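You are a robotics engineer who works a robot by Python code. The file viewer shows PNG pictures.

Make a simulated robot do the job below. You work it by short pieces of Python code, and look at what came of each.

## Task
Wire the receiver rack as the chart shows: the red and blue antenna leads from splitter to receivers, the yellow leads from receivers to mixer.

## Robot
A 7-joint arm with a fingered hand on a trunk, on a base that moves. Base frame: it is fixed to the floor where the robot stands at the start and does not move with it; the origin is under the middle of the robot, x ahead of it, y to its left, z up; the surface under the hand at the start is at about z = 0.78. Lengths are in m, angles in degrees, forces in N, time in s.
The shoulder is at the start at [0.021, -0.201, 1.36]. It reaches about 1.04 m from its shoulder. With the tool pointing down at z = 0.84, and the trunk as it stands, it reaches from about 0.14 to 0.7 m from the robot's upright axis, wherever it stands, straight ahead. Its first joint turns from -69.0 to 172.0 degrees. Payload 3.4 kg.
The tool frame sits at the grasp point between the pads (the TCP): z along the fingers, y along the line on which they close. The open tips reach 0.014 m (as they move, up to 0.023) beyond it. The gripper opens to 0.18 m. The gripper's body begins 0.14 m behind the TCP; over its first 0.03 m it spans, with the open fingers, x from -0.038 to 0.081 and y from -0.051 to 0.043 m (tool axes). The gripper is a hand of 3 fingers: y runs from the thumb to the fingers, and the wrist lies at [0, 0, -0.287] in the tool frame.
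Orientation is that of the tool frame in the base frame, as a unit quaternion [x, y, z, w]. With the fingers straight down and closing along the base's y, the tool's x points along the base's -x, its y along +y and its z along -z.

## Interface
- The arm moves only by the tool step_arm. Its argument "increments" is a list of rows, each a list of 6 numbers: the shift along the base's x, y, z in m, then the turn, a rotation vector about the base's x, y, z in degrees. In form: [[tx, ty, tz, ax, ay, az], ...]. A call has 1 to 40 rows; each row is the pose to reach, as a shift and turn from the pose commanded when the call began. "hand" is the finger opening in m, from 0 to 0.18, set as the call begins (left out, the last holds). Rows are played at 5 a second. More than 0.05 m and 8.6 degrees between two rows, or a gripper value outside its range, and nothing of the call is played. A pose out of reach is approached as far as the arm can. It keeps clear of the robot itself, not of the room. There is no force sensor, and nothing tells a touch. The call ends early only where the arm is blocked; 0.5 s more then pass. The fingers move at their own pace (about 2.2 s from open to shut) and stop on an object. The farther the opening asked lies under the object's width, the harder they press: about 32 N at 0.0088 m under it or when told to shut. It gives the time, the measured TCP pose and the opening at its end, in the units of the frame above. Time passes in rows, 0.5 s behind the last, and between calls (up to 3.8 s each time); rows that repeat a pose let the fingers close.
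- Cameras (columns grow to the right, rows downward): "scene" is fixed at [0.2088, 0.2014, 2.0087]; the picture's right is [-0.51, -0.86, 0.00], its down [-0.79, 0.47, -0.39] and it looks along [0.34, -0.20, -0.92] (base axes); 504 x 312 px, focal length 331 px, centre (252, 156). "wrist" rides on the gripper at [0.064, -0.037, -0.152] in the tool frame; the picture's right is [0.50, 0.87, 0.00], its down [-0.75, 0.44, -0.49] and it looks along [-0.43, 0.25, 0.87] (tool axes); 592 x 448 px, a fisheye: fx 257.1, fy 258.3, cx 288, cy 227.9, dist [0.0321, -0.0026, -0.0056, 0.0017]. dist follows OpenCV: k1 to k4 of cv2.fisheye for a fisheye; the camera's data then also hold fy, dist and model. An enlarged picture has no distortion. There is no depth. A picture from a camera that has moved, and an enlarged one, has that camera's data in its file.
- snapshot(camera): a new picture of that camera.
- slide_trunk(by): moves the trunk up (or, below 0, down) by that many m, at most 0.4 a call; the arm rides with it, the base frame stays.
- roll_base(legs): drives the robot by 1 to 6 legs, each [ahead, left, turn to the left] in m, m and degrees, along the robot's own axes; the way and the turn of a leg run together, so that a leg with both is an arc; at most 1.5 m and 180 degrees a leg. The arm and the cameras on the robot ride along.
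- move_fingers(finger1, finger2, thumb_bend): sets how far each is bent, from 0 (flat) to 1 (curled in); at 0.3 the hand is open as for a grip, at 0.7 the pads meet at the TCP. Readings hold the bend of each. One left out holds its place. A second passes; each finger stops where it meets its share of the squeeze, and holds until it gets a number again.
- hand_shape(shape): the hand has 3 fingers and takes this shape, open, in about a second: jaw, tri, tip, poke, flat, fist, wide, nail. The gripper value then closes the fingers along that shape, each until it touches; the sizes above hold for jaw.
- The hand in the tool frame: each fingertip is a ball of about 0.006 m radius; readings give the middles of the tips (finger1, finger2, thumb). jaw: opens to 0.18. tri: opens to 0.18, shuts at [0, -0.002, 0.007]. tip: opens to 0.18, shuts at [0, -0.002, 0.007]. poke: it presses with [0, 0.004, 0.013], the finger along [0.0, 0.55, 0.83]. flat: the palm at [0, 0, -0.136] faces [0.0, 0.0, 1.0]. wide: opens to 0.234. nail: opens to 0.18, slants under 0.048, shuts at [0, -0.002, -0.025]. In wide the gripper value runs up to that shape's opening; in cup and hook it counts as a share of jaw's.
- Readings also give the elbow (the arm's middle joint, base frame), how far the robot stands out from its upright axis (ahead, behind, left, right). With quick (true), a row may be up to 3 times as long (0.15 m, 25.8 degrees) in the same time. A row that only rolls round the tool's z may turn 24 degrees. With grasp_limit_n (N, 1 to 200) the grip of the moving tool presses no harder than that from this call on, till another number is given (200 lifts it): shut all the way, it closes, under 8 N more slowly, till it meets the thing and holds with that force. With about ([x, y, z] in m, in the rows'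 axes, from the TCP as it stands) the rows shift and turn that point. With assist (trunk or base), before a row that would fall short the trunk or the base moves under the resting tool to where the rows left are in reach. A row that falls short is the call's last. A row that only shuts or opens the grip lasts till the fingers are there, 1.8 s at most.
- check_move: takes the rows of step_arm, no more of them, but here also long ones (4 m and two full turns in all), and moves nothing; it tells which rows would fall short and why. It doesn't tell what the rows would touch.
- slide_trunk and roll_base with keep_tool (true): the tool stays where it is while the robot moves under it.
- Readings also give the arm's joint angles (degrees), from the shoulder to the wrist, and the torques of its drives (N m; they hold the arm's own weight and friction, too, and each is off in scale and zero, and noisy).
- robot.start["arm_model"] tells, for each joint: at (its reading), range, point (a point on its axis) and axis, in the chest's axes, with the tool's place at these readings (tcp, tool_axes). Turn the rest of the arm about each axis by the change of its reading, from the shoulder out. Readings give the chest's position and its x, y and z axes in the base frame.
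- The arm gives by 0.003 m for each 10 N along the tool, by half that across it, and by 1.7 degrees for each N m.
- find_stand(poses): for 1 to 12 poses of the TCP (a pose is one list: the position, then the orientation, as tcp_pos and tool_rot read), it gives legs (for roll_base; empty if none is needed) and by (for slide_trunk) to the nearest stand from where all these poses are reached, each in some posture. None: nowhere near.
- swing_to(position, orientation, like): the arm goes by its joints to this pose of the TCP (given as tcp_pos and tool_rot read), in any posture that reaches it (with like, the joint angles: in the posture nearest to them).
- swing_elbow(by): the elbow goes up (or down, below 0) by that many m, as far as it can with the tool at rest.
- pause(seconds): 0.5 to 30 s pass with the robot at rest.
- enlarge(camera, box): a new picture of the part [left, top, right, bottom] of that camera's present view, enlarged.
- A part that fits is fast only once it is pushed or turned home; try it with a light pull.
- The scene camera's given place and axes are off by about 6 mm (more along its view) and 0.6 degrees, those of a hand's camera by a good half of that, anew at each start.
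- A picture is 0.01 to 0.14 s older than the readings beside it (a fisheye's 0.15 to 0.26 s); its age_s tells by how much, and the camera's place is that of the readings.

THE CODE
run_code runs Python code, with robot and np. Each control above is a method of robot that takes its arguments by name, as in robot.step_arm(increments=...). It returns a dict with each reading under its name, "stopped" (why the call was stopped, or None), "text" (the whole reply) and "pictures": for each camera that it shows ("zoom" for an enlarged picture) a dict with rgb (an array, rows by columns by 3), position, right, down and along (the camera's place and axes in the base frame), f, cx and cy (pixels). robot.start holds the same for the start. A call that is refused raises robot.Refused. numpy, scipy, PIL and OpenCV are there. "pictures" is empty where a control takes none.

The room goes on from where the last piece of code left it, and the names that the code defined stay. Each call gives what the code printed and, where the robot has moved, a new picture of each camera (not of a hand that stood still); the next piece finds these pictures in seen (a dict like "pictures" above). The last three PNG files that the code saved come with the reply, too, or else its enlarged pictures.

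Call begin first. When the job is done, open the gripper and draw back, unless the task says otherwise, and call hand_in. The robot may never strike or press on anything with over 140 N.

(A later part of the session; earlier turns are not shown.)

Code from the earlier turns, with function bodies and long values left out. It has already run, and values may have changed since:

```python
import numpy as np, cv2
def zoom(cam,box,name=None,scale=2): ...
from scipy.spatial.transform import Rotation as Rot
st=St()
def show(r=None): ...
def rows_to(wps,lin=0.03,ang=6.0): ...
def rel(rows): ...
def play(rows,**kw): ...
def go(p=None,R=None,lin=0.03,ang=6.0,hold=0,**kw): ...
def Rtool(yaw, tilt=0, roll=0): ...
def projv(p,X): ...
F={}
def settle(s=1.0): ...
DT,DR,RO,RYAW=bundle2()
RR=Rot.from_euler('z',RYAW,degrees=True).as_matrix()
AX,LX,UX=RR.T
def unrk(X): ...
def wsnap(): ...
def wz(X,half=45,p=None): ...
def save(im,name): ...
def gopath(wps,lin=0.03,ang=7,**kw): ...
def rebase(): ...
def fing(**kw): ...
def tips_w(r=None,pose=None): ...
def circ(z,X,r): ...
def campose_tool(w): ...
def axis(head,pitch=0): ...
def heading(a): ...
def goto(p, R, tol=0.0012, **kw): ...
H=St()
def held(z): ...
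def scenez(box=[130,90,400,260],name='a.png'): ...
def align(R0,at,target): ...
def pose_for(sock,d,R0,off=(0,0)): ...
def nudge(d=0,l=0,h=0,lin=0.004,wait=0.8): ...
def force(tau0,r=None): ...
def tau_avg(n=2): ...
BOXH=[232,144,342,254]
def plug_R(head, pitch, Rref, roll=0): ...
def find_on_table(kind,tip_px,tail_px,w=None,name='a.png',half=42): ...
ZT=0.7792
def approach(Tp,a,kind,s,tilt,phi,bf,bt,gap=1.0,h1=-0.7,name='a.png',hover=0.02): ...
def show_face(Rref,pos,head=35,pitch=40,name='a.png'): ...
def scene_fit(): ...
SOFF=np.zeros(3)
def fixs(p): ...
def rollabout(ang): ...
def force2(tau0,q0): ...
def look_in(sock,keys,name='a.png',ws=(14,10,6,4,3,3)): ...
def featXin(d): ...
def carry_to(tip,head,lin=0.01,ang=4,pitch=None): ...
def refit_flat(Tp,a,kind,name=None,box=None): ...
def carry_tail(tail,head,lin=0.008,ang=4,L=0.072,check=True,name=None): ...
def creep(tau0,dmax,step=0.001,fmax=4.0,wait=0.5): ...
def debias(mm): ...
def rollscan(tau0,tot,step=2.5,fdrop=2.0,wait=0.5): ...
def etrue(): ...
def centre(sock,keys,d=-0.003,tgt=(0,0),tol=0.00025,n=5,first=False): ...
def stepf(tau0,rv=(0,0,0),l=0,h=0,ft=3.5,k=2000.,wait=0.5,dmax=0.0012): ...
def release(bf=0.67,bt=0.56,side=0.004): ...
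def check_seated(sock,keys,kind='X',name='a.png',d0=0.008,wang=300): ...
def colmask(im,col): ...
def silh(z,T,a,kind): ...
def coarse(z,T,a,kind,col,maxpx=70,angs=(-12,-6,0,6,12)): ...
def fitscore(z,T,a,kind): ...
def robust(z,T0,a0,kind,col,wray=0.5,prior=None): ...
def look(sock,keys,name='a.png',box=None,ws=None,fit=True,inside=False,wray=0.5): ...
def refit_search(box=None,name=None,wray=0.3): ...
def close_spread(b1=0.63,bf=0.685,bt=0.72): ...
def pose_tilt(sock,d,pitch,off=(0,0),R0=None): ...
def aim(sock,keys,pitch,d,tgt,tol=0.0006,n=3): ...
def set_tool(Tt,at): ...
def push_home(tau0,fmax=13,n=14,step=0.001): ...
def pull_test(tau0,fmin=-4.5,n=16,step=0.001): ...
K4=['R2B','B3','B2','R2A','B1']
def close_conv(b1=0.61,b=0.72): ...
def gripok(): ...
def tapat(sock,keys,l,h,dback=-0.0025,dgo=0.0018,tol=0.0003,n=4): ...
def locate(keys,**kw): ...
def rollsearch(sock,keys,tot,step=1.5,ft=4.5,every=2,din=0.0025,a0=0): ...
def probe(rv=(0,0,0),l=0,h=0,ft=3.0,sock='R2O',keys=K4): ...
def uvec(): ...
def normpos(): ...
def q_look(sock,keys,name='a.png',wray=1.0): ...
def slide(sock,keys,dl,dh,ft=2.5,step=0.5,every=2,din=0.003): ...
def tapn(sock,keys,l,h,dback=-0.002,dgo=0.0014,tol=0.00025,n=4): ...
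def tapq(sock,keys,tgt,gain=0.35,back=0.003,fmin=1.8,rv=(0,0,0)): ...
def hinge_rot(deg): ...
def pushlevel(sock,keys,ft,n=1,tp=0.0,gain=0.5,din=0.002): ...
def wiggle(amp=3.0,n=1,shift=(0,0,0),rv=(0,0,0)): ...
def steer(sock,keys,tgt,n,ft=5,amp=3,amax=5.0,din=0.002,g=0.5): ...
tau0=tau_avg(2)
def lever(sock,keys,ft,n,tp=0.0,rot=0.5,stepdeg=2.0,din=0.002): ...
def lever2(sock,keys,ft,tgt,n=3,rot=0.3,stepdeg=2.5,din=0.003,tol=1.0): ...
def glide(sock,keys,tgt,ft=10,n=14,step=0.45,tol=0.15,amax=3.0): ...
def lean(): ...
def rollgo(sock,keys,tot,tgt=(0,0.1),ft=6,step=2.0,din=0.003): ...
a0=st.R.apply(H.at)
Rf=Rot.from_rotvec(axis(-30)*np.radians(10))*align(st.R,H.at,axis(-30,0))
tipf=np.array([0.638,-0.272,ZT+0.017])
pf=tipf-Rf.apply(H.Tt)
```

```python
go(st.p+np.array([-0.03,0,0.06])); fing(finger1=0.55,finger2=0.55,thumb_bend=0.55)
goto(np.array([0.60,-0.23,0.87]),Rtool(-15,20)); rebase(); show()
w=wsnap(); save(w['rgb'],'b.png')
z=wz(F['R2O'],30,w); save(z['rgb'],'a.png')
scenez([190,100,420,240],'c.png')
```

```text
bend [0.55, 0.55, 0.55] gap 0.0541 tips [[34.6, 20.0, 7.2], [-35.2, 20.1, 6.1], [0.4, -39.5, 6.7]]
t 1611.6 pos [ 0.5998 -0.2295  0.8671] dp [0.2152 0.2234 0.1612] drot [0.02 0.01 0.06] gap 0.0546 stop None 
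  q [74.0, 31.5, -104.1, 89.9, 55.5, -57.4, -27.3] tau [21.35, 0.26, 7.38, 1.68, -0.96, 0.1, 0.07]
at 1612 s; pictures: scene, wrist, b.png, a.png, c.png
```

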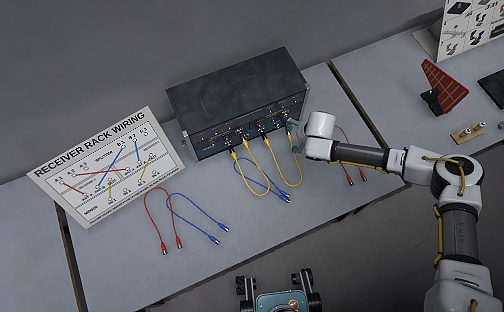

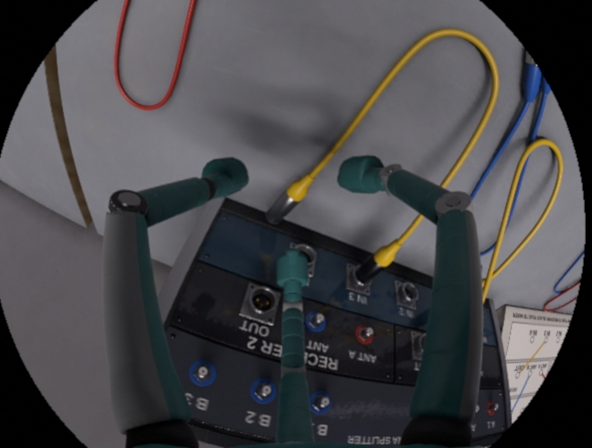

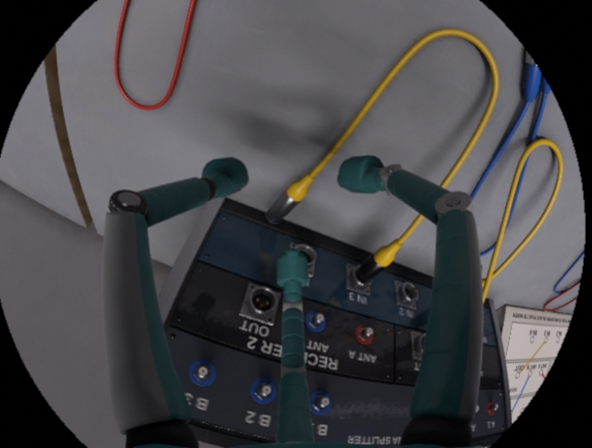

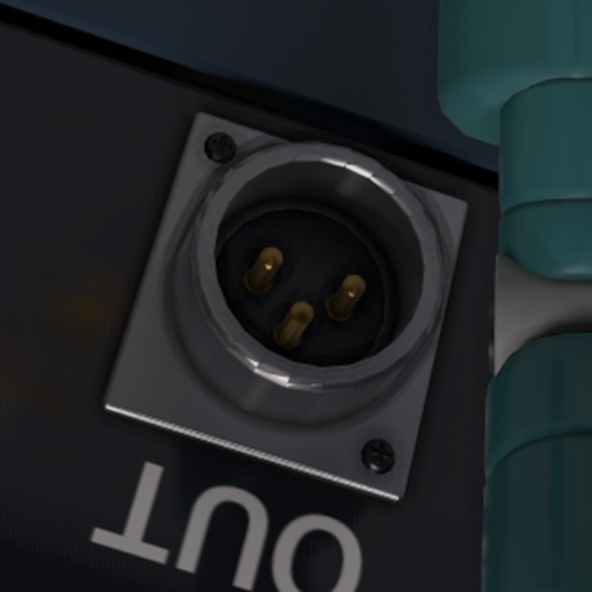

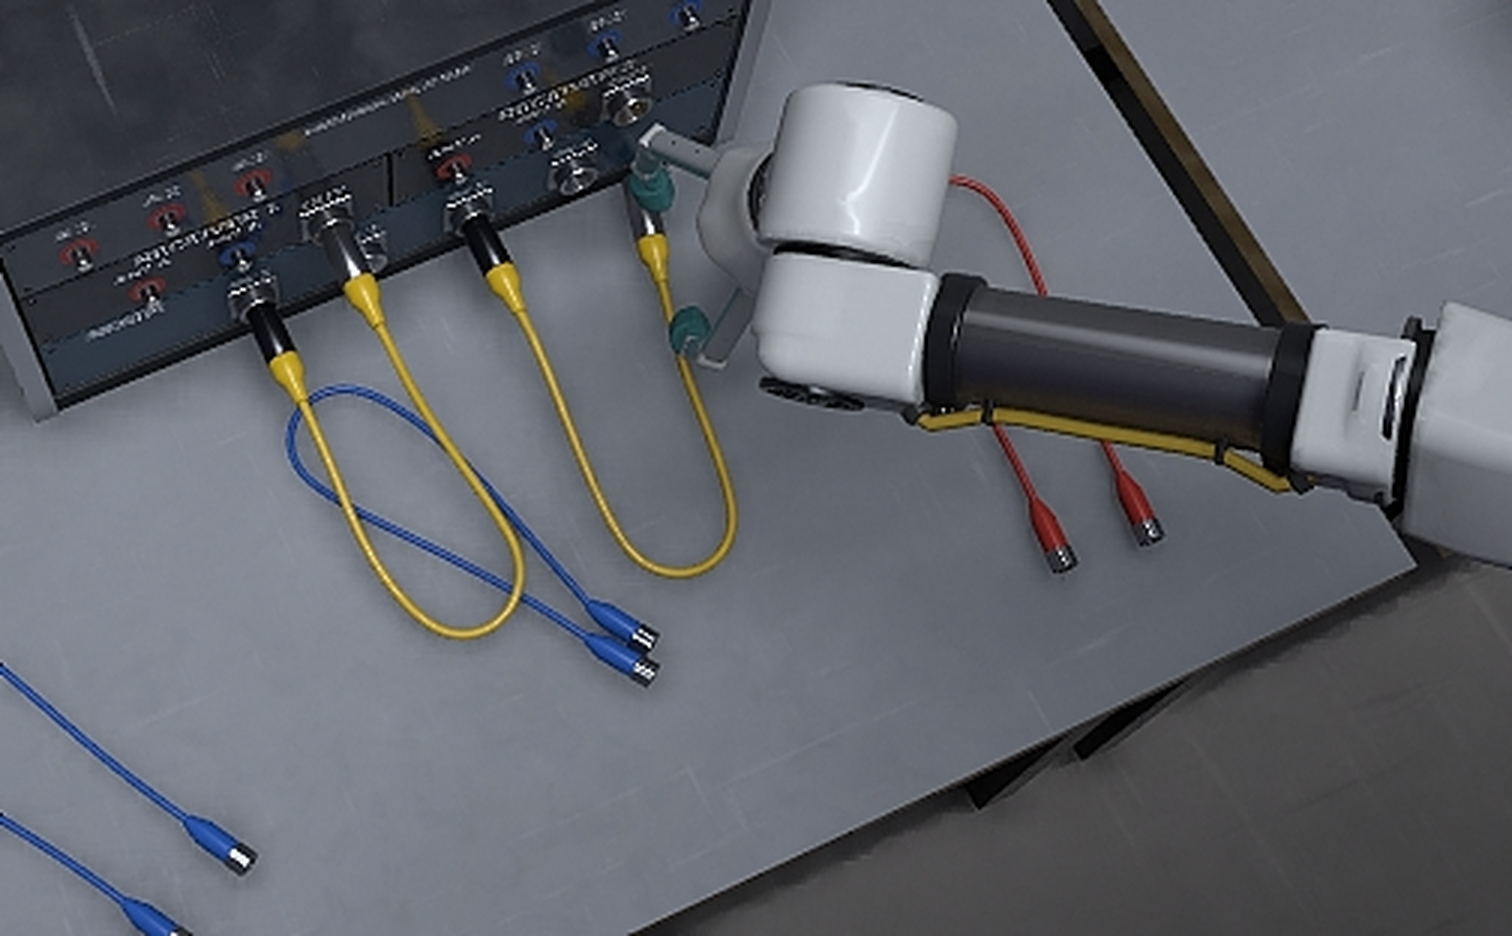

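```python
w=wsnap(); Tp,a=find_on_table('X',(272,219),(311,177),w,'a.png'); print(Tp,unrk(Tp),heading(a))
```

```text
fit tip [ 0.6911 -0.2452  0.7879] head -20.4 pitch 0.4 n 144 med 0.27 sd [0.3  0.05 0.27 0.04 0.09]
[ 0.6911 -0.2452  0.7879] [ 0.0002 -0.163  -0.1738] -20.384941703132224
at 1612 s; pictures: a.png
```

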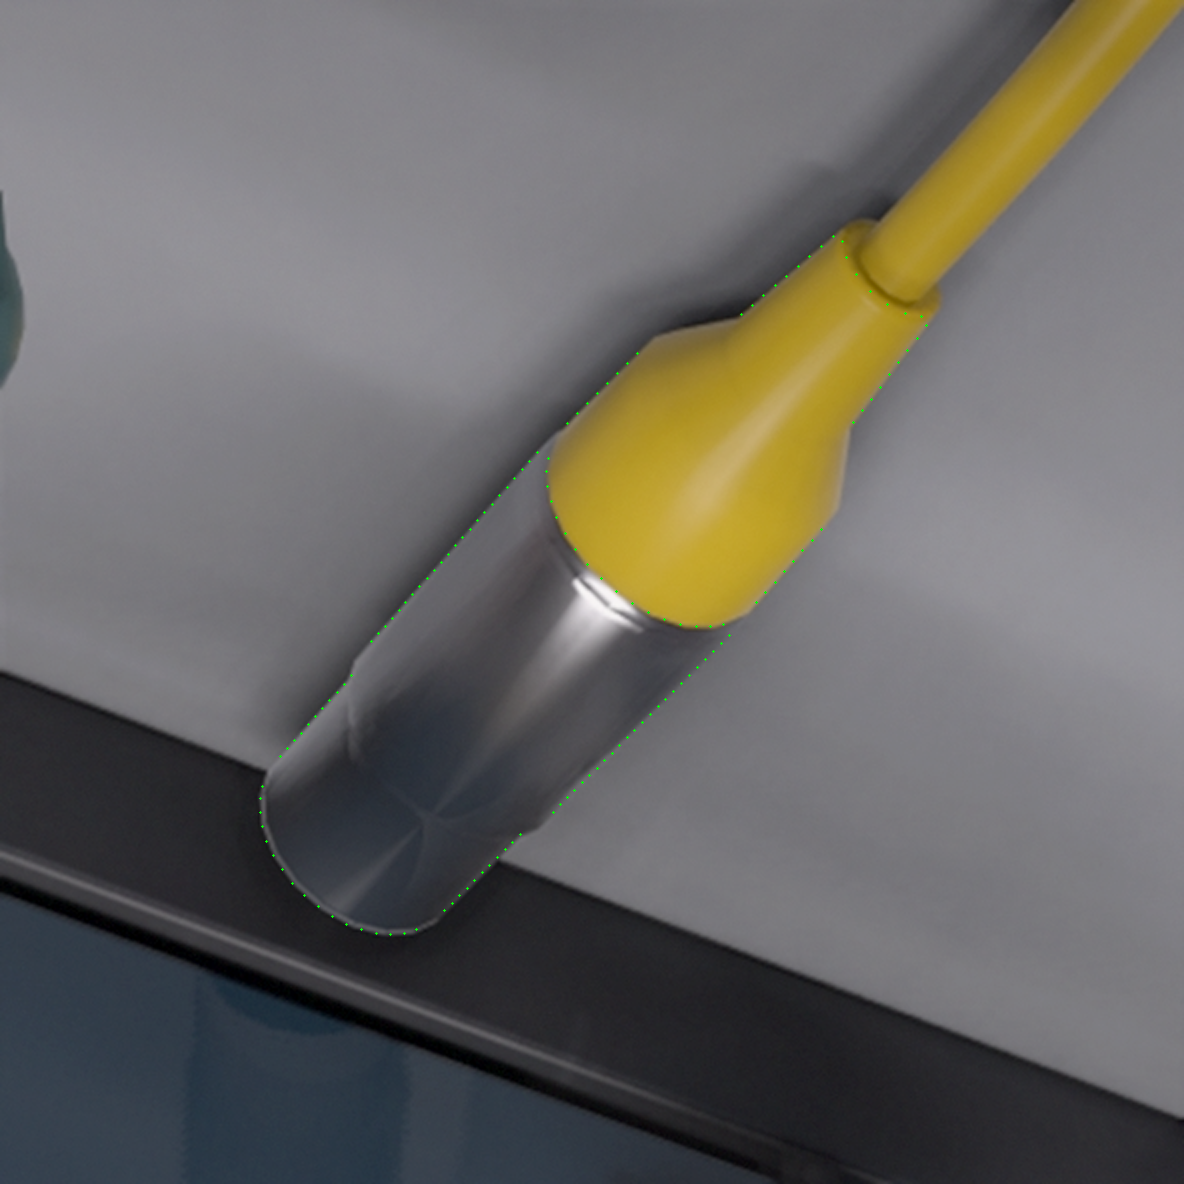

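```python
ims=[]
for X in tips_w():
    z=wz(X,26,w); im=z['rgb'].copy(); im=(255*(im/255.0)**(1/1.4)).astype(np.uint8)
    p,R=campose_tool(z)
    for P in circ(z,X,0.006): 
        u,v=projv(z,np.array([P]))[0]; cv2.circle(im,(int(u),int(v)),1,(255,0,255),-1)
    for k,c in zip(range(3),[(255,0,0),(0,255,0),(0,0,255)]):
        u,v=projv(z,np.array([X,X+R.apply(np.eye(3)[k])*0.015])); cv2.line(im,tuple(int(t) for t in u),tuple(int(t) for t in v),c,1)
    ims.append(im)
save(np.hstack(ims),'a.png')
```

```text
at 1612 s; pictures: a.png
```

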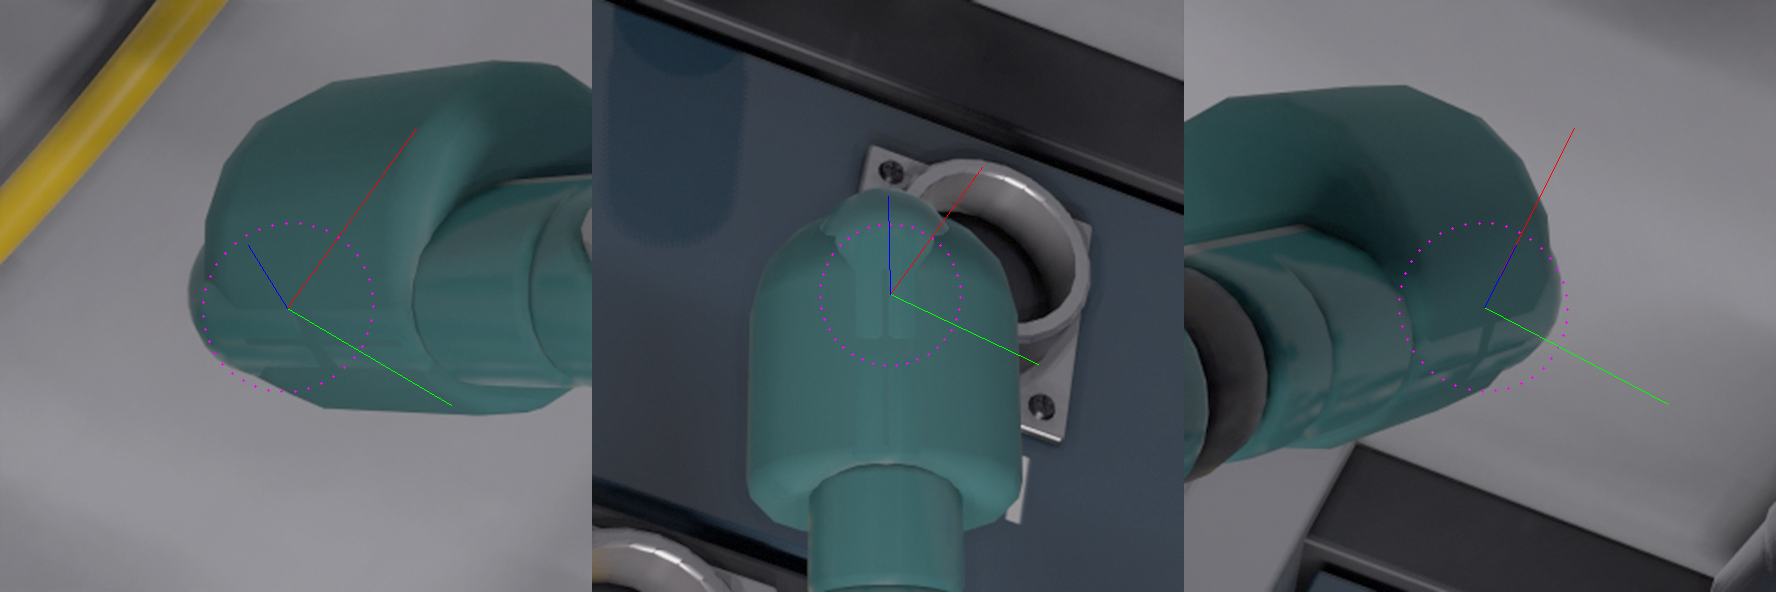

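```python
fing(finger1=0.69,finger2=0.69,thumb_bend=0.575)
Tp,a=approach(Tp,a,'X',s=42,tilt=16,phi=0,bf=0.69,bt=0.575,h1=-0.3,gap=1.5)
show(); print((tips_w()[:,2]-ZT)*1000)
```

```text
bend [0.69, 0.69, 0.57] gap 0.0265 tips [[7.7, 4.5, 7.6], [-7.9, 3.9, 7.8], [-0.4, -35.6, 8.2]]
fit tip [ 0.6905 -0.2458  0.7889] head -20.2 pitch -0.3 n 140 med 0.38 sd [0.15 0.04 0.14 0.02 0.07]
  tips (s,l,h) [[49.1, 19.3, 2.7], [34.6, 19.3, 6.9], [41.8, -20.2, 4.9]] head -20.2 z 0.7895
  tips (s,l,h) [[50.6, 15.5, 0.9], [36.1, 15.3, 5.2], [44.0, -24.1, 3.1]] head -19.2 z 0.7881
t 1618.8 pos [ 0.6562 -0.2165  0.7963] dp [ 0.7051  1.927  -0.458 ] drot [ 0.02 -0.11  0.05] gap 0.0261 stop None 
  q [69.6, 15.3, -104.3, 62.6, 65.1, -53.6, -34.8] tau [23.35, -0.33, 5.6, 0.08, -0.87, 0.04, 0.07]
[ 8.0272 12.8278  9.2989]
at 1619 s; pictures: scene, wrist, a.png
```

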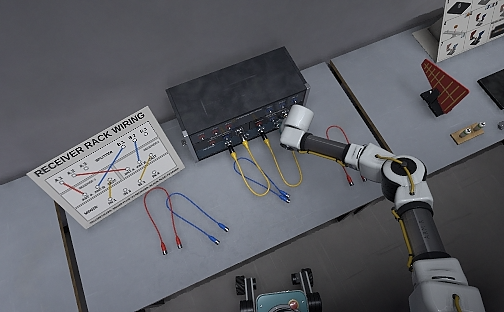

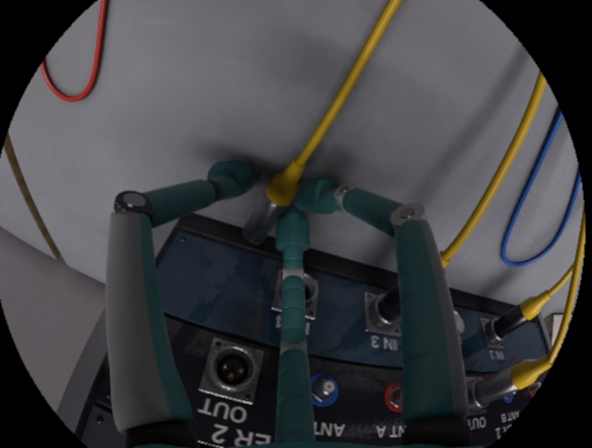

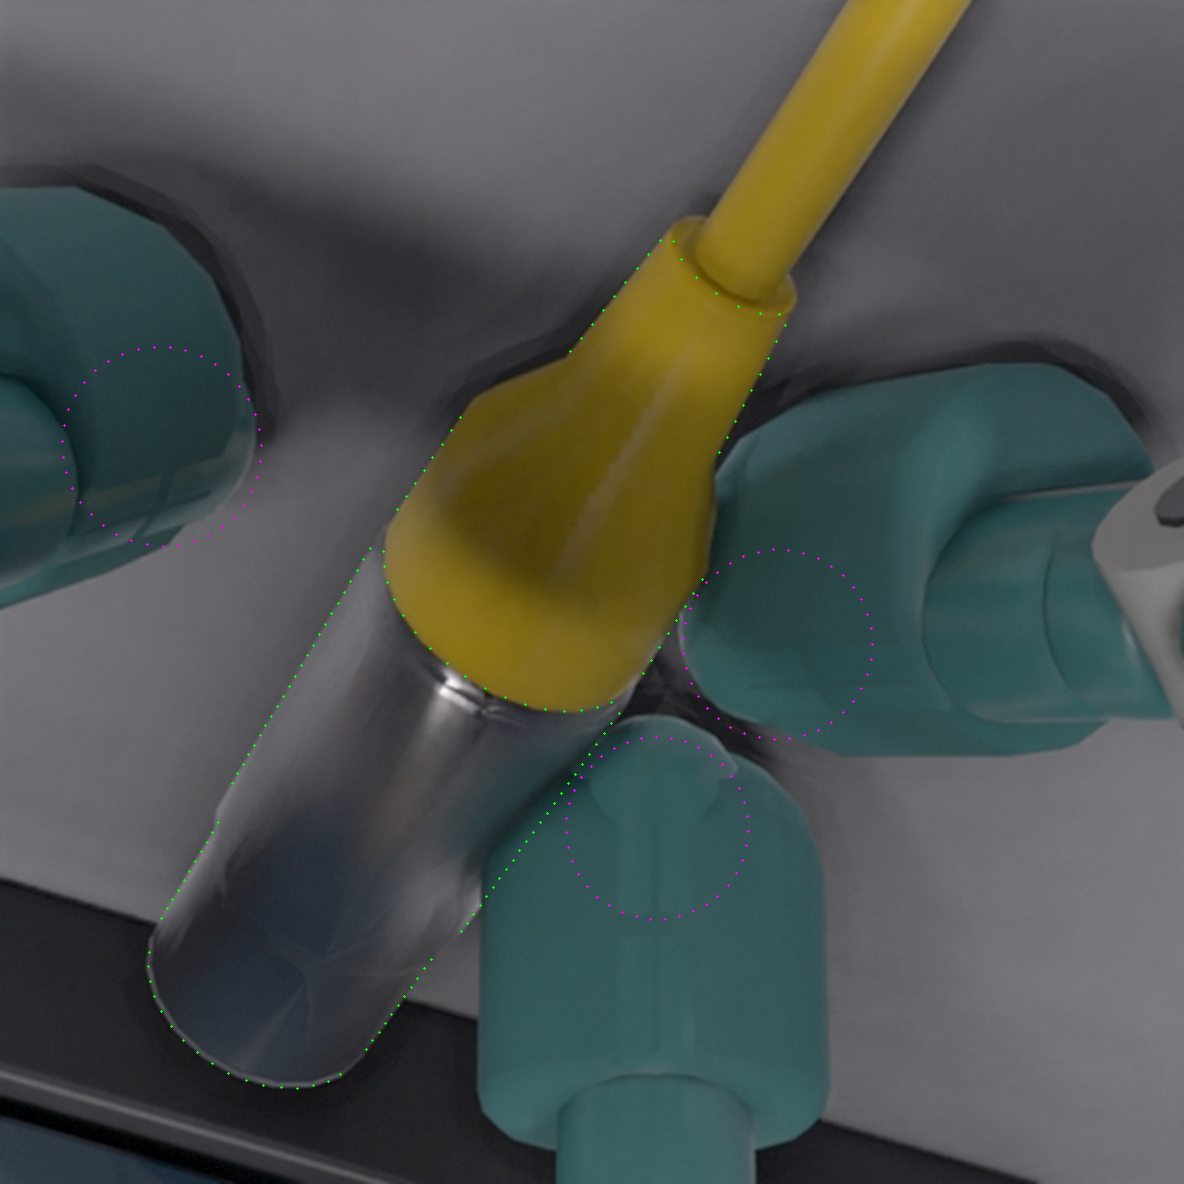

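```python
Tp,a=refit_flat(Tp,a,'X'); close_conv(); refit_search(name=None)
go(st.p+np.array([0,0,0.004])-a*0.003,lin=0.003); go(st.p+np.array([0,0,0.015])-a*0.02,lin=0.006); settle(0.6)
z,Tt,aa=refit_search(name='a.png'); print(Tt,heading(aa),np.degrees(np.arcsin(aa[2]))); print(st.r['bend'],st.r['fingertips']); Rref=st.R
```

```text
fit tip [ 0.6909 -0.2435  0.7884] head -19.3 pitch 0.0 n 123 med 0.28 sd [0.22 0.07 0.18 0.03 0.08]
[[46.6, 17.1, -0.4], [33.9, 16.4, 4.4], [40.5, -22.9, 0.9]]
bend [0.69, 0.69, 0.61] gap 0.017 tips [[6.4, 4.3, 7.6], [-7.1, 3.8, 6.5], [-0.5, -27.0, 7.5]]
bend [0.71, 0.71, 0.66] gap 0.0106 tips [[4.1, 0.9, 5.1], [-5.3, 1.2, 5.0], [0.5, -23.4, 11.5]]
  settled after 3 [0.71, 0.7, 0.66] [[4.1, 3.3, 4.3], [-5.0, 4.7, 6.1], [0.4, -20.3, 10.9]]
  score 87 in tool: tip [-38.6  -6.9  20.7] axis [-0.953  0.067  0.295] moved [0.1 5.2 0.4] turned 3.1
  score 78 in tool: tip [-38.7  -7.9  21.3] axis [-0.951  0.05   0.305] moved [-0.2 -1.   0.6] turned 1.1
[ 0.6708 -0.2327  0.8075] -17.198021830306672 -1.59888933149552
[0.71, 0.7, 0.66] [[0.0033, 0.003, 0.005], [-0.005, 0.0047, 0.0061], [-0.0001, -0.0213, 0.0113]]
at 1626 s; pictures: scene, wrist, a.png
```

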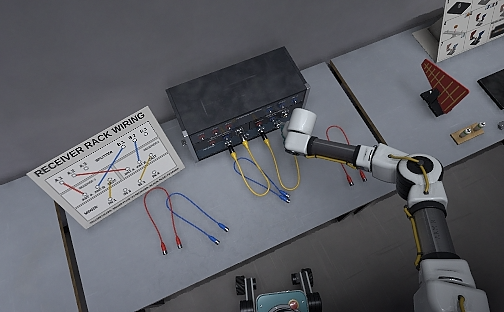

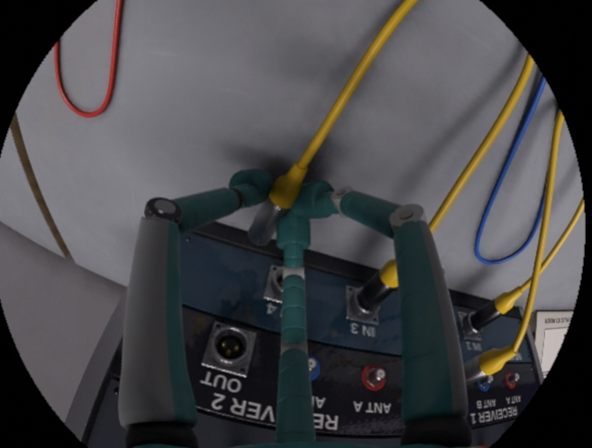

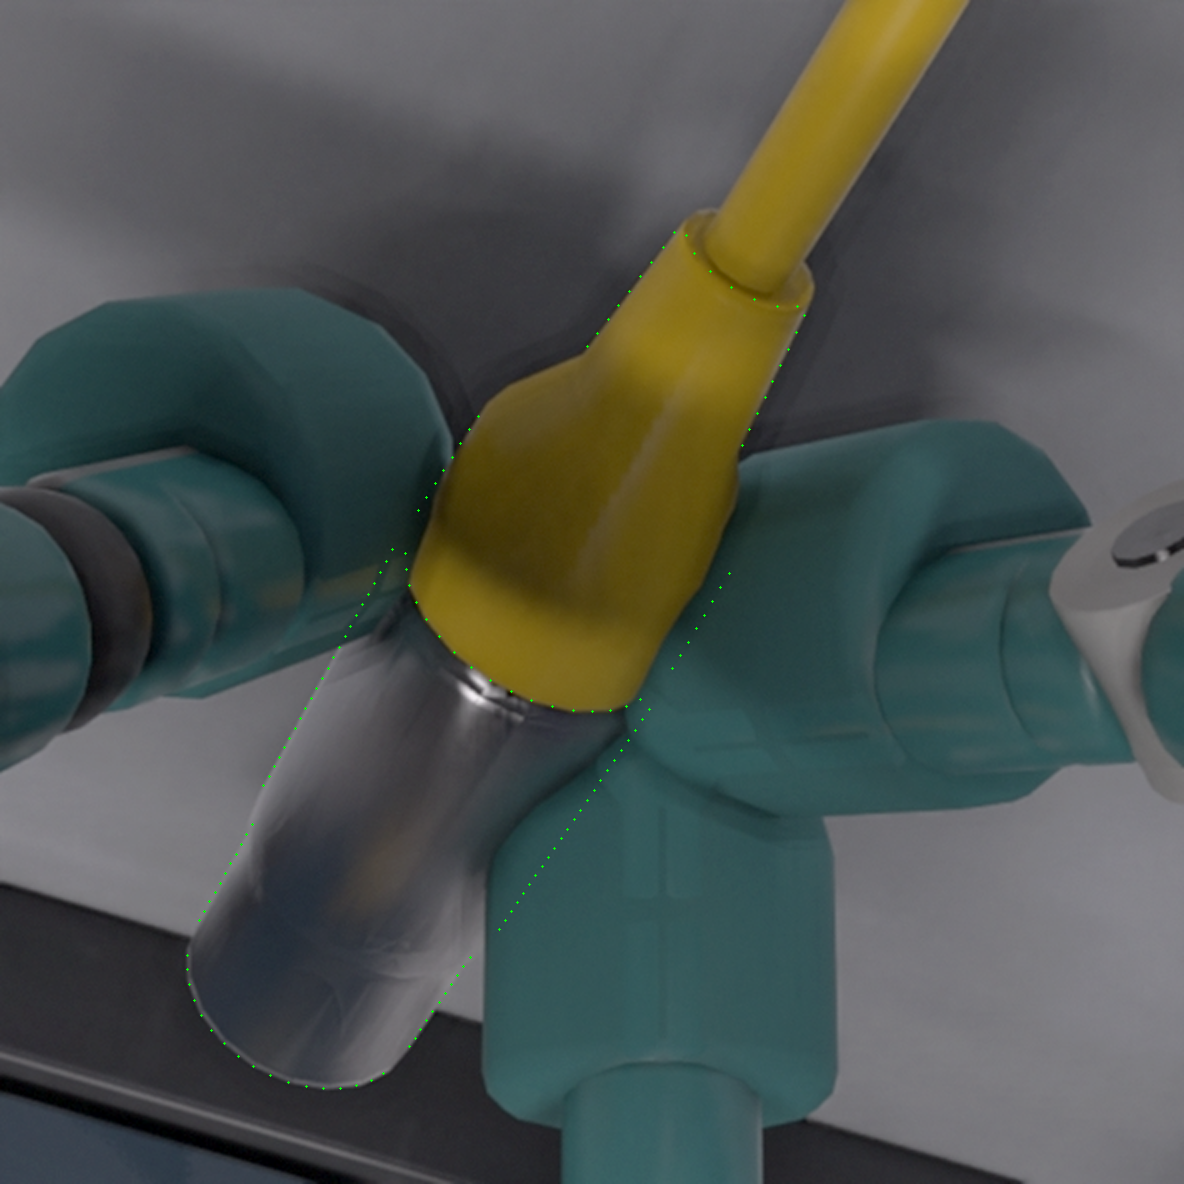

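```python
go(st.p+np.array([-0.03,0,0.04]),lin=0.012)
pos=np.array([0.585,-0.225,0.92]); Rv=plug_R(30,42,Rref)
r=robot.check_move(increments=rel([(st.p+[0,0,0.02],st.R),(pos,Rv)])); print(r['text'][:400])
print(SOFF)
```

```text
every row is in reach
fingertips at the last pose, as now bent (base frame): [[0.585, -0.219, 0.917], [0.589, -0.216, 0.923], [0.603, -0.238, 0.915]]
[0. 0. 0.]
at 1628 s; pictures: scene, wrist
```

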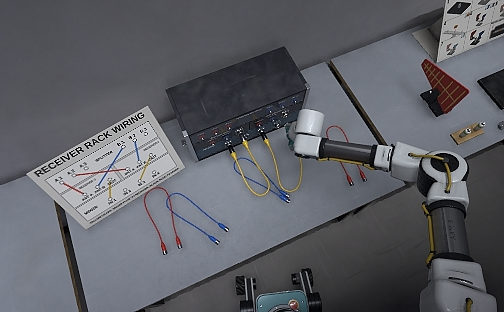

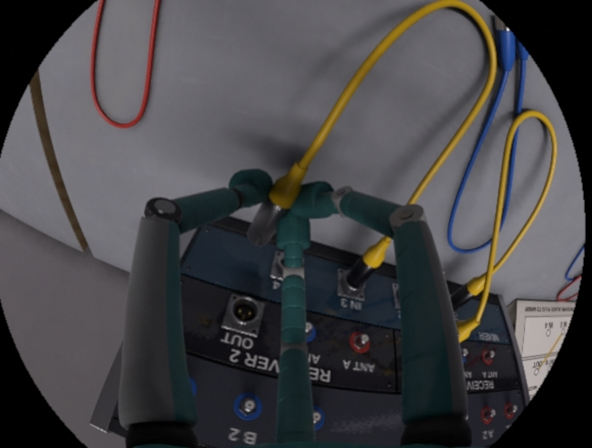

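```python
zs,Tt,aa=show_face(Rref,pos,30,42,'a.png'); print(st.r['bend'],st.r['fingertips'],H.at)
```

```text
fit tip [ 0.6229 -0.2149  0.9439] head 26.9 pitch 43.7 n 84 med 0.28 sd [0.34 0.23 0.08 0.04 0.11]
  in tool: tip [-39.7  -9.5  20.8] axis [-0.961  0.012  0.277] moved [-1.  -1.6 -0.5] turned 2.8
[0.71, 0.7, 0.66] [[0.0033, 0.003, 0.005], [-0.0061, 0.003, 0.0063], [-0.0001, -0.0213, 0.0113]] [-0.9607  0.0118  0.2772]
at 1633 s; pictures: scene, wrist, a.png
```

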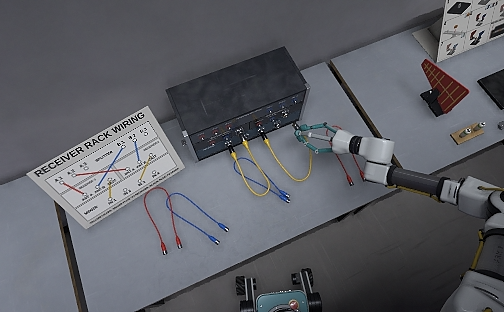

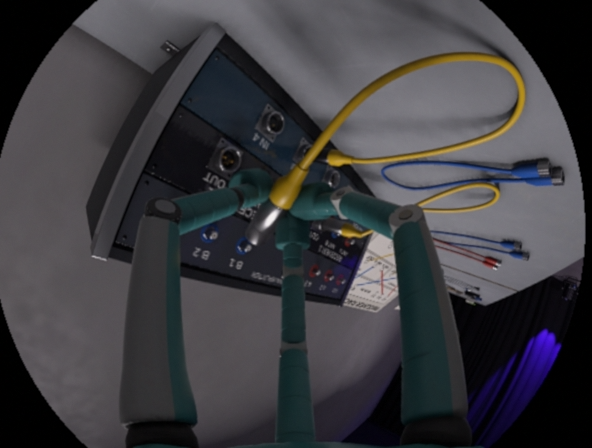

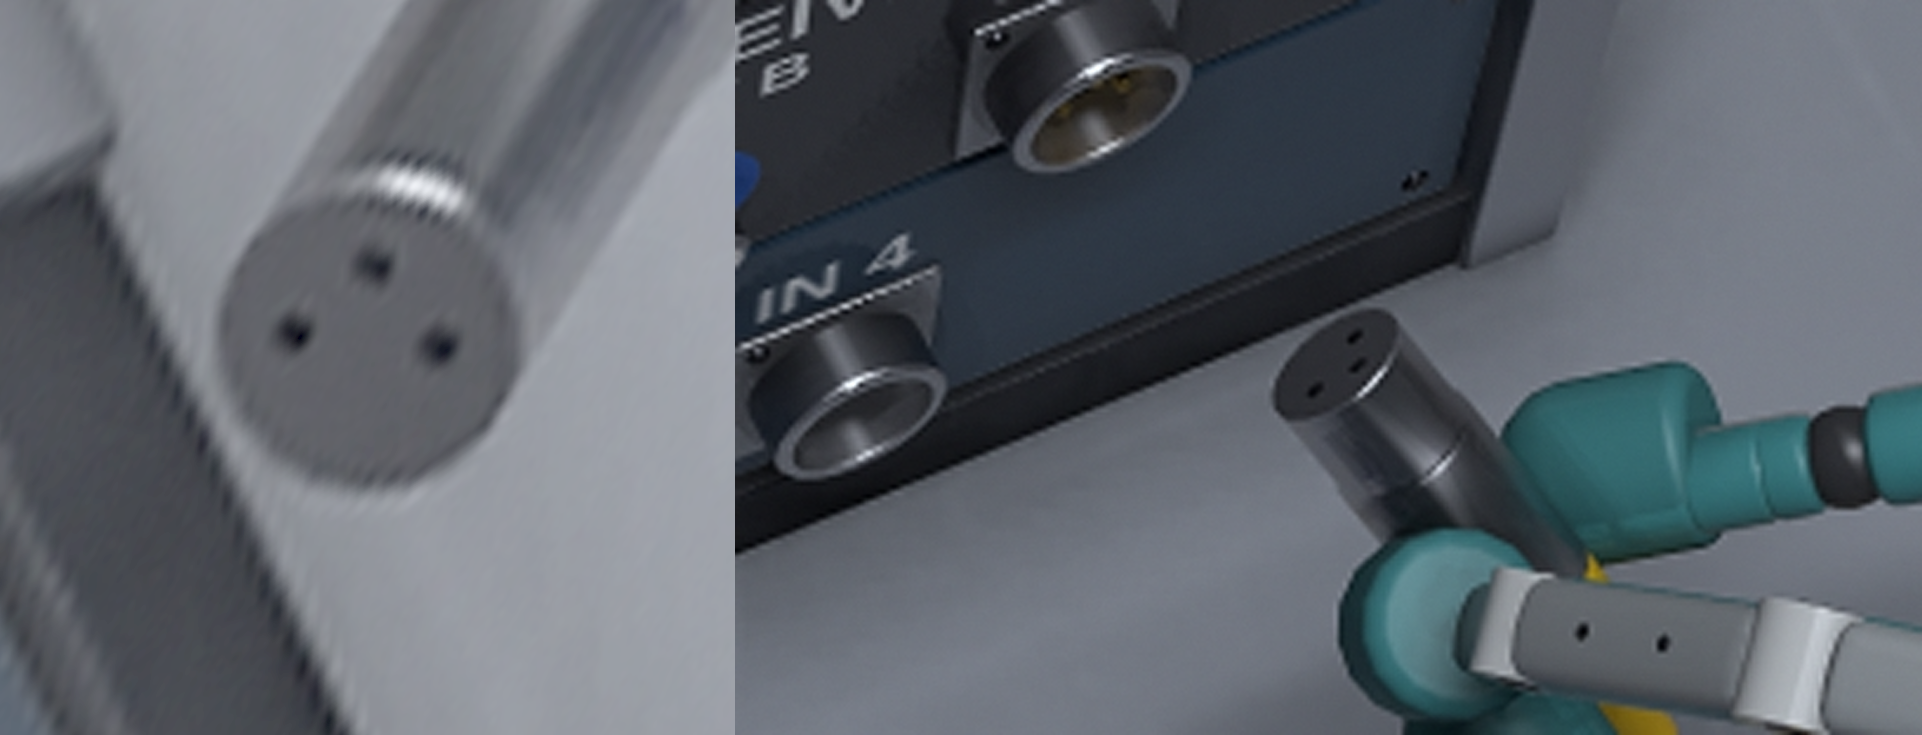

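```python
R0=plug_R(RYAW,0,Rref,roll=4); p0=F['R2O']-AX*0.03-R0.apply(H.Tt)
gopath([(p0,R0)],lin=0.012,ang=5); settle(0.8); rebase(); H.bias=0.8
refit_search(); p,R=pose_for('R2O',-0.008,st.R); go(p,R,lin=0.006); settle(0.8)
look('R2O',K4,'a.png'); tau0=tau_avg(3); print(lean(),H.Tt,H.at)
```

```text
score 68 in tool: tip [-40.1  -9.6  19.8] axis [-0.967  0.009  0.254] moved [-0.3 -0.1 -1. ] turned 1.4
  true (d,l,h) [-6.72 -1.15  0.54] yaw 0.2 pitch 0.1 | shift [-0.06  0.07 -0.01] turn 0.3 score 64
-3.9711273499478477 [-0.04   -0.0095  0.0198] [-0.9671  0.0144  0.2542]
at 1641 s; pictures: scene, wrist, a.png
```

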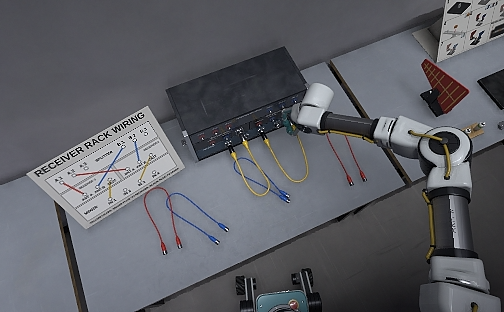

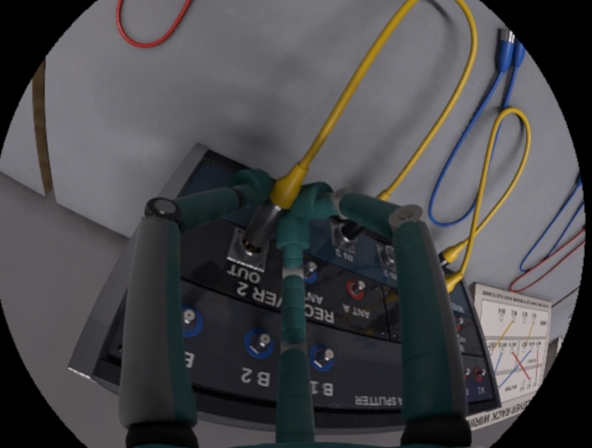

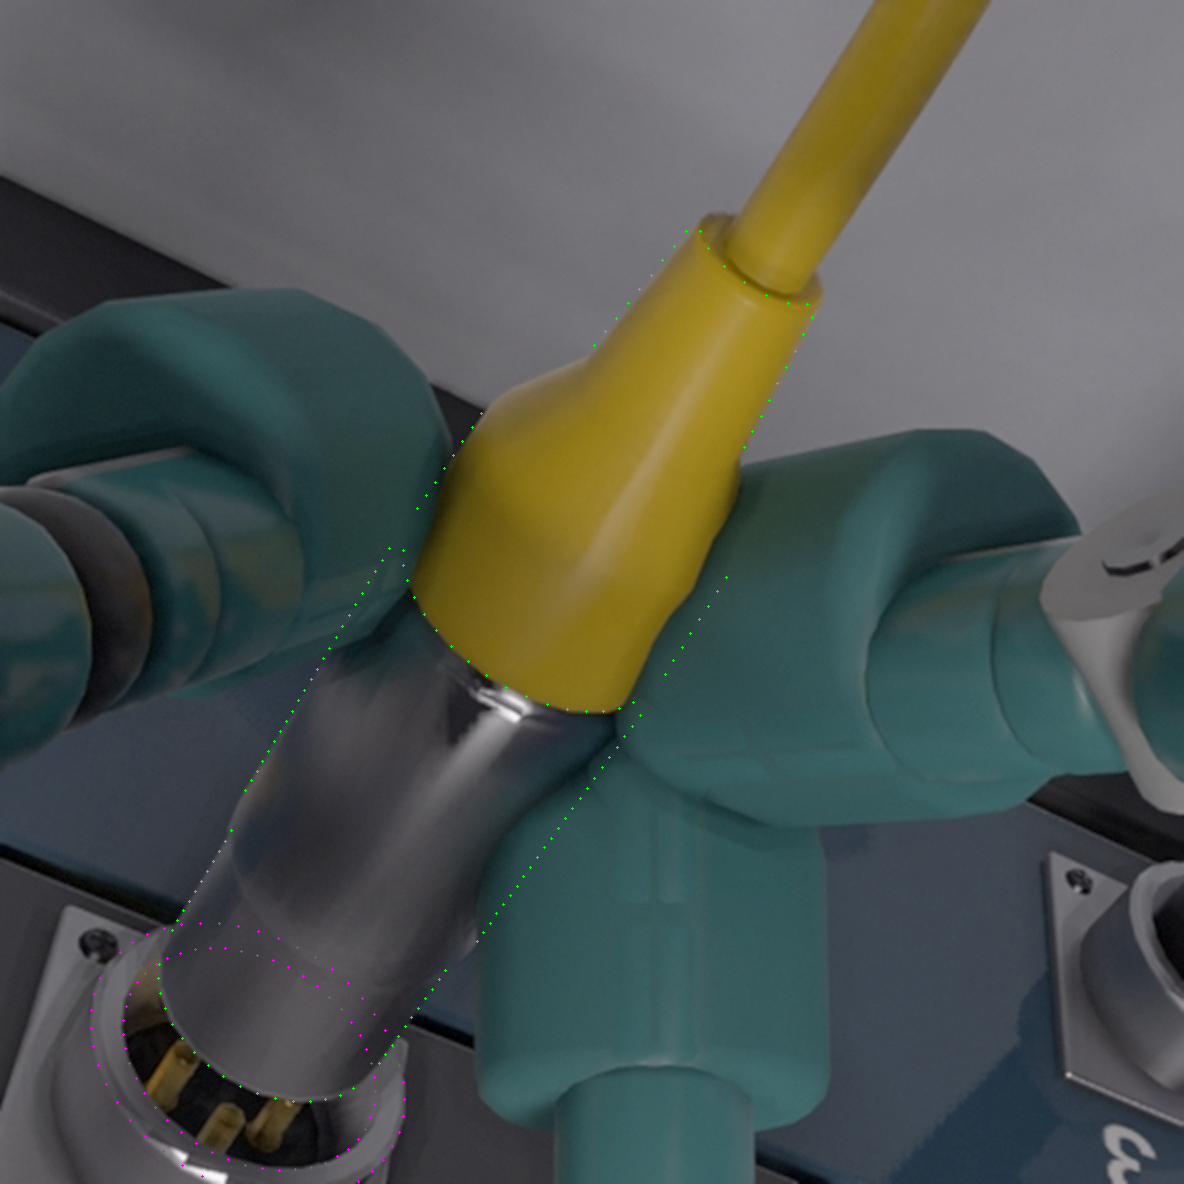

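```python
print(BOXH); BOX0=list(BOXH); BOXH=[BOX0[0]-6,BOX0[1]+10,BOX0[2]-6,BOX0[3]+10]
aim('R2O',K4,1.0,-0.003,(0,0.0002),tol=0.0004)
for i in range(8):
    nudge(d=0.0008,wait=0.5); e,al=q_look('R2O',K4)
    if force(tau0)>2.5 or e[0]>0.003: break
```

```text
[232, 144, 342, 254]
  true (d,l,h) [-6.92 -1.01  0.67] yaw 0.2 pitch 0.1 | shift [-0.15 -0.    0.18] turn 0.1 score 58
  true (d,l,h) [-7.36 -0.3   0.45] yaw 0.2 pitch 1.0 | shift [ 0.03  0.   -0.05] turn 0.0 score 61
  true (d,l,h) [-3.19 -0.09 -0.21] yaw 0.2 pitch 0.9 | shift [ 0.02  0.01 -0.  ] turn 0.0 score 62
  true (d,l,h) [-2.96 -0.98  0.21] yaw 0.3 pitch 0.9 | shift [-0.17 -0.04  0.17] turn 0.1 score 62
  true (d,l,h) [-3.71 -0.18  0.18] yaw 0.1 pitch 1.0 | shift [ 0.13  0.02 -0.11] turn 0.1 score 59
d -2.6 norm [ 1.34 -1.68] y/p [0.2 1. ] F 0.1 fv [ 0.3 -0.1 -0.3] eff 14.8 cc True 4 fx [2.5, -6.1]
d -2.0 norm [ 1.23 -2.14] y/p [0.2 1. ] F 0.0 fv [ 0.8 -0.1 -1.3] eff 14.8 cc True 4 fx [2.5, -6.1]
d -1.6 norm [ 1.02 -1.67] y/p [0.5 0.4] F 1.8 fv [ 2.5 -0.4 -1. ] eff 15.3 cc True 4 fx [2.0, -6.1]
d -1.6 norm [ 0.98 -1.64] y/p [0.5 0.2] F 2.3 fv [ 2.5 -0.4 -0.3] eff 15.6 cc True 4 fx [2.0, -6.1]
d -1.5 norm [ 0.97 -1.7 ] y/p [ 0.4 -0.2] F 3.5 fv [ 4.1 -0.5 -0.8] eff 15.9 cc True 4 fx [2.0, -6.1]
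at 1653 s; pictures: scene, wrist, a.png
```

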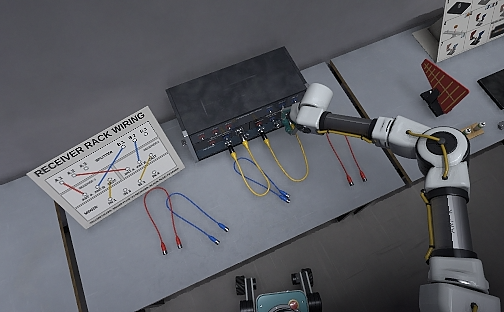

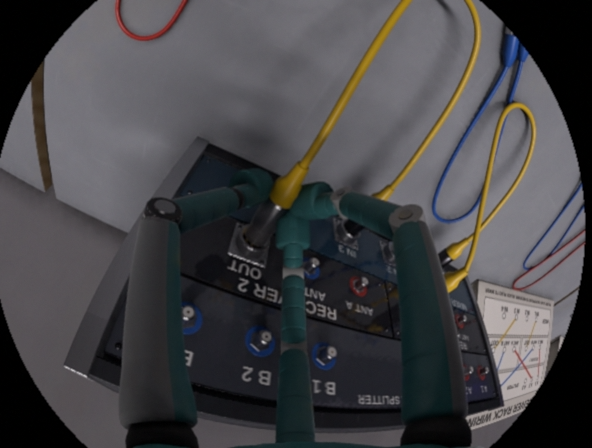

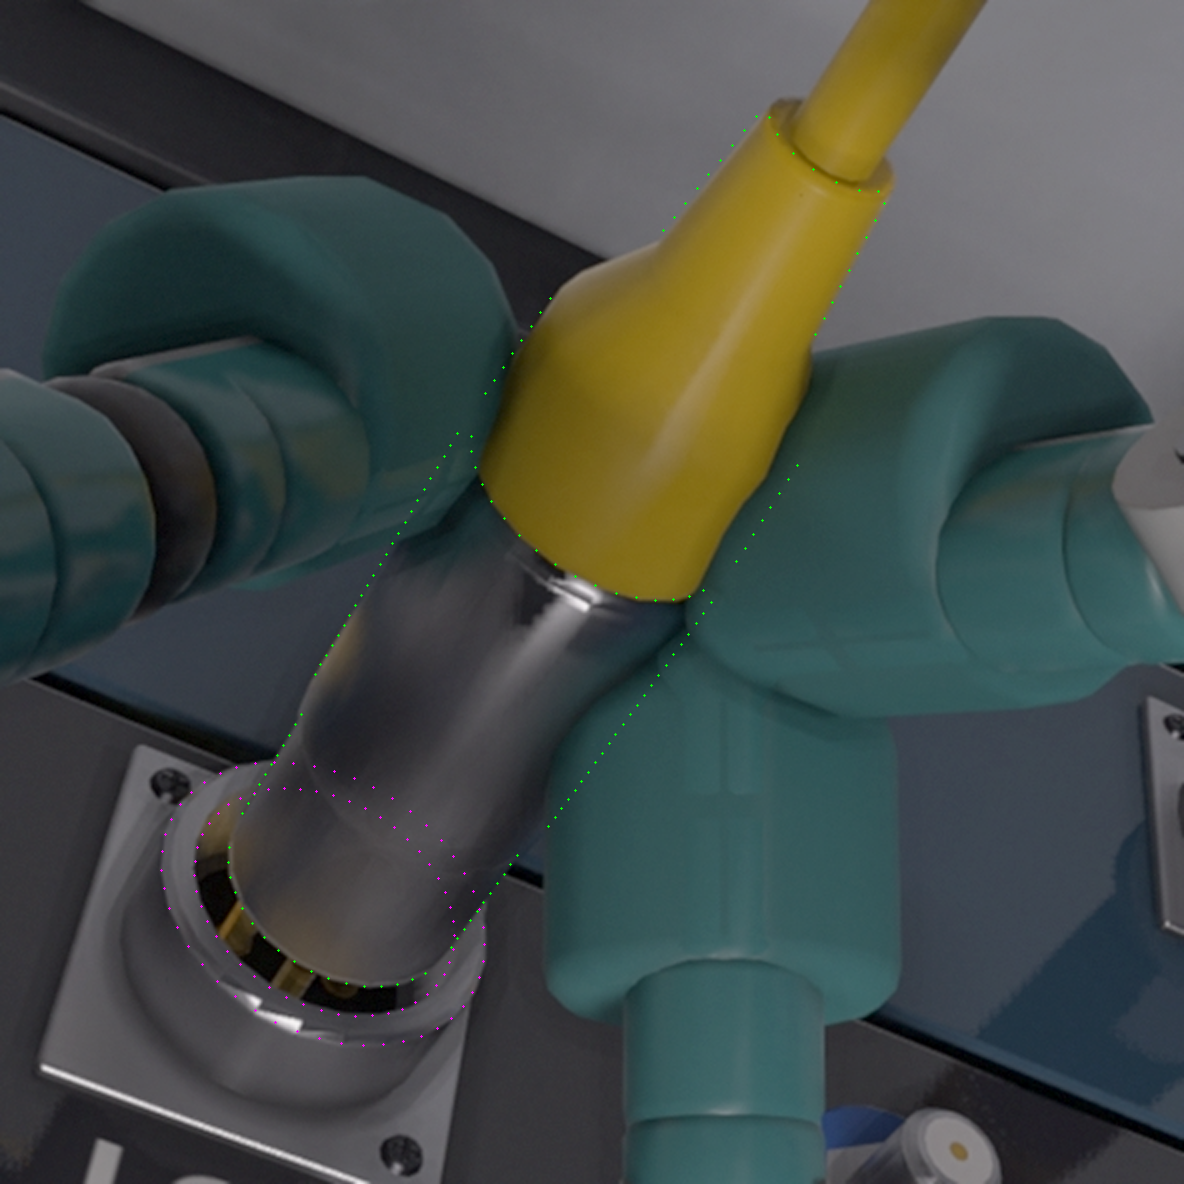

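```python
v=RR.T@(held(H.z)[0]-H.z['position']); v/=np.linalg.norm(v); H.bias+=1.55/v[0]; print(v,H.bias)
for i in range(8):
    if tapq('R2O',K4,(0,0.2),gain=0.8 if i==0 else 0.45): print('IN'); break
    if np.abs(np.degrees(H.al[1:])).max()>5: break
```

```text
[ 0.72    0.1872 -0.6682] 2.9526832269137895
aim [0.  0.2] -> d 0.1 norm [-0.31  0.35] y/p [-0.1  1.1] F 3.0 fv [ 3.9 -0.6 -1.4] eff 14.5 cc True 4 fx [3.4, -6.1]
aim [0.  0.2] -> d 0.2 norm [-0.2   0.98] y/p [0.  1.1] F 2.7 fv [ 3.3 -0.1 -0.9] eff 14.5 cc True 4 fx [2.9, -6.1]
aim [0.  0.2] -> d 0.3 norm [-0.35  0.83] y/p [-0.3  1.7] F 3.0 fv [ 3.2 -0.6 -0.1] eff 13.9 cc True 4 fx [1.7, -6.1]
aim [0.  0.2] -> d 0.2 norm [0.22 0.81] y/p [0.4 2.4] F 2.5 fv [ 3.  -0.3 -0.7] eff 13.3 cc True 4 fx [3.4, -6.1]
aim [0.  0.2] -> d -0.0 norm [-0.6   0.05] y/p [-1.   1.9] F 2.0 fv [ 2.3 -0.  -0.6] eff 13.8 cc True 4 fx [2.2, -6.1]
aim [0.  0.2] -> d 0.2 norm [0.48 0.89] y/p [0.5 3.1] F 2.4 fv [ 3.4 -0.1 -1.7] eff 12.7 cc True 4 fx [2.2, -6.1]
aim [0.  0.2] -> d -0.1 norm [-0.36 -0.11] y/p [-0.3  1.9] F 2.7 fv [ 3.6 -0.5 -1.4] eff 13.8 cc True 4 fx [1.3, -6.1]
aim [0.  0.2] -> d 0.2 norm [-0.28  0.53] y/p [0.  1.9] F 3.1 fv [ 4.1 -1.  -1.3] eff 13.8 cc True 4 fx [1.3, -6.1]
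at 1678 s; pictures: scene, wrist, a.png
```

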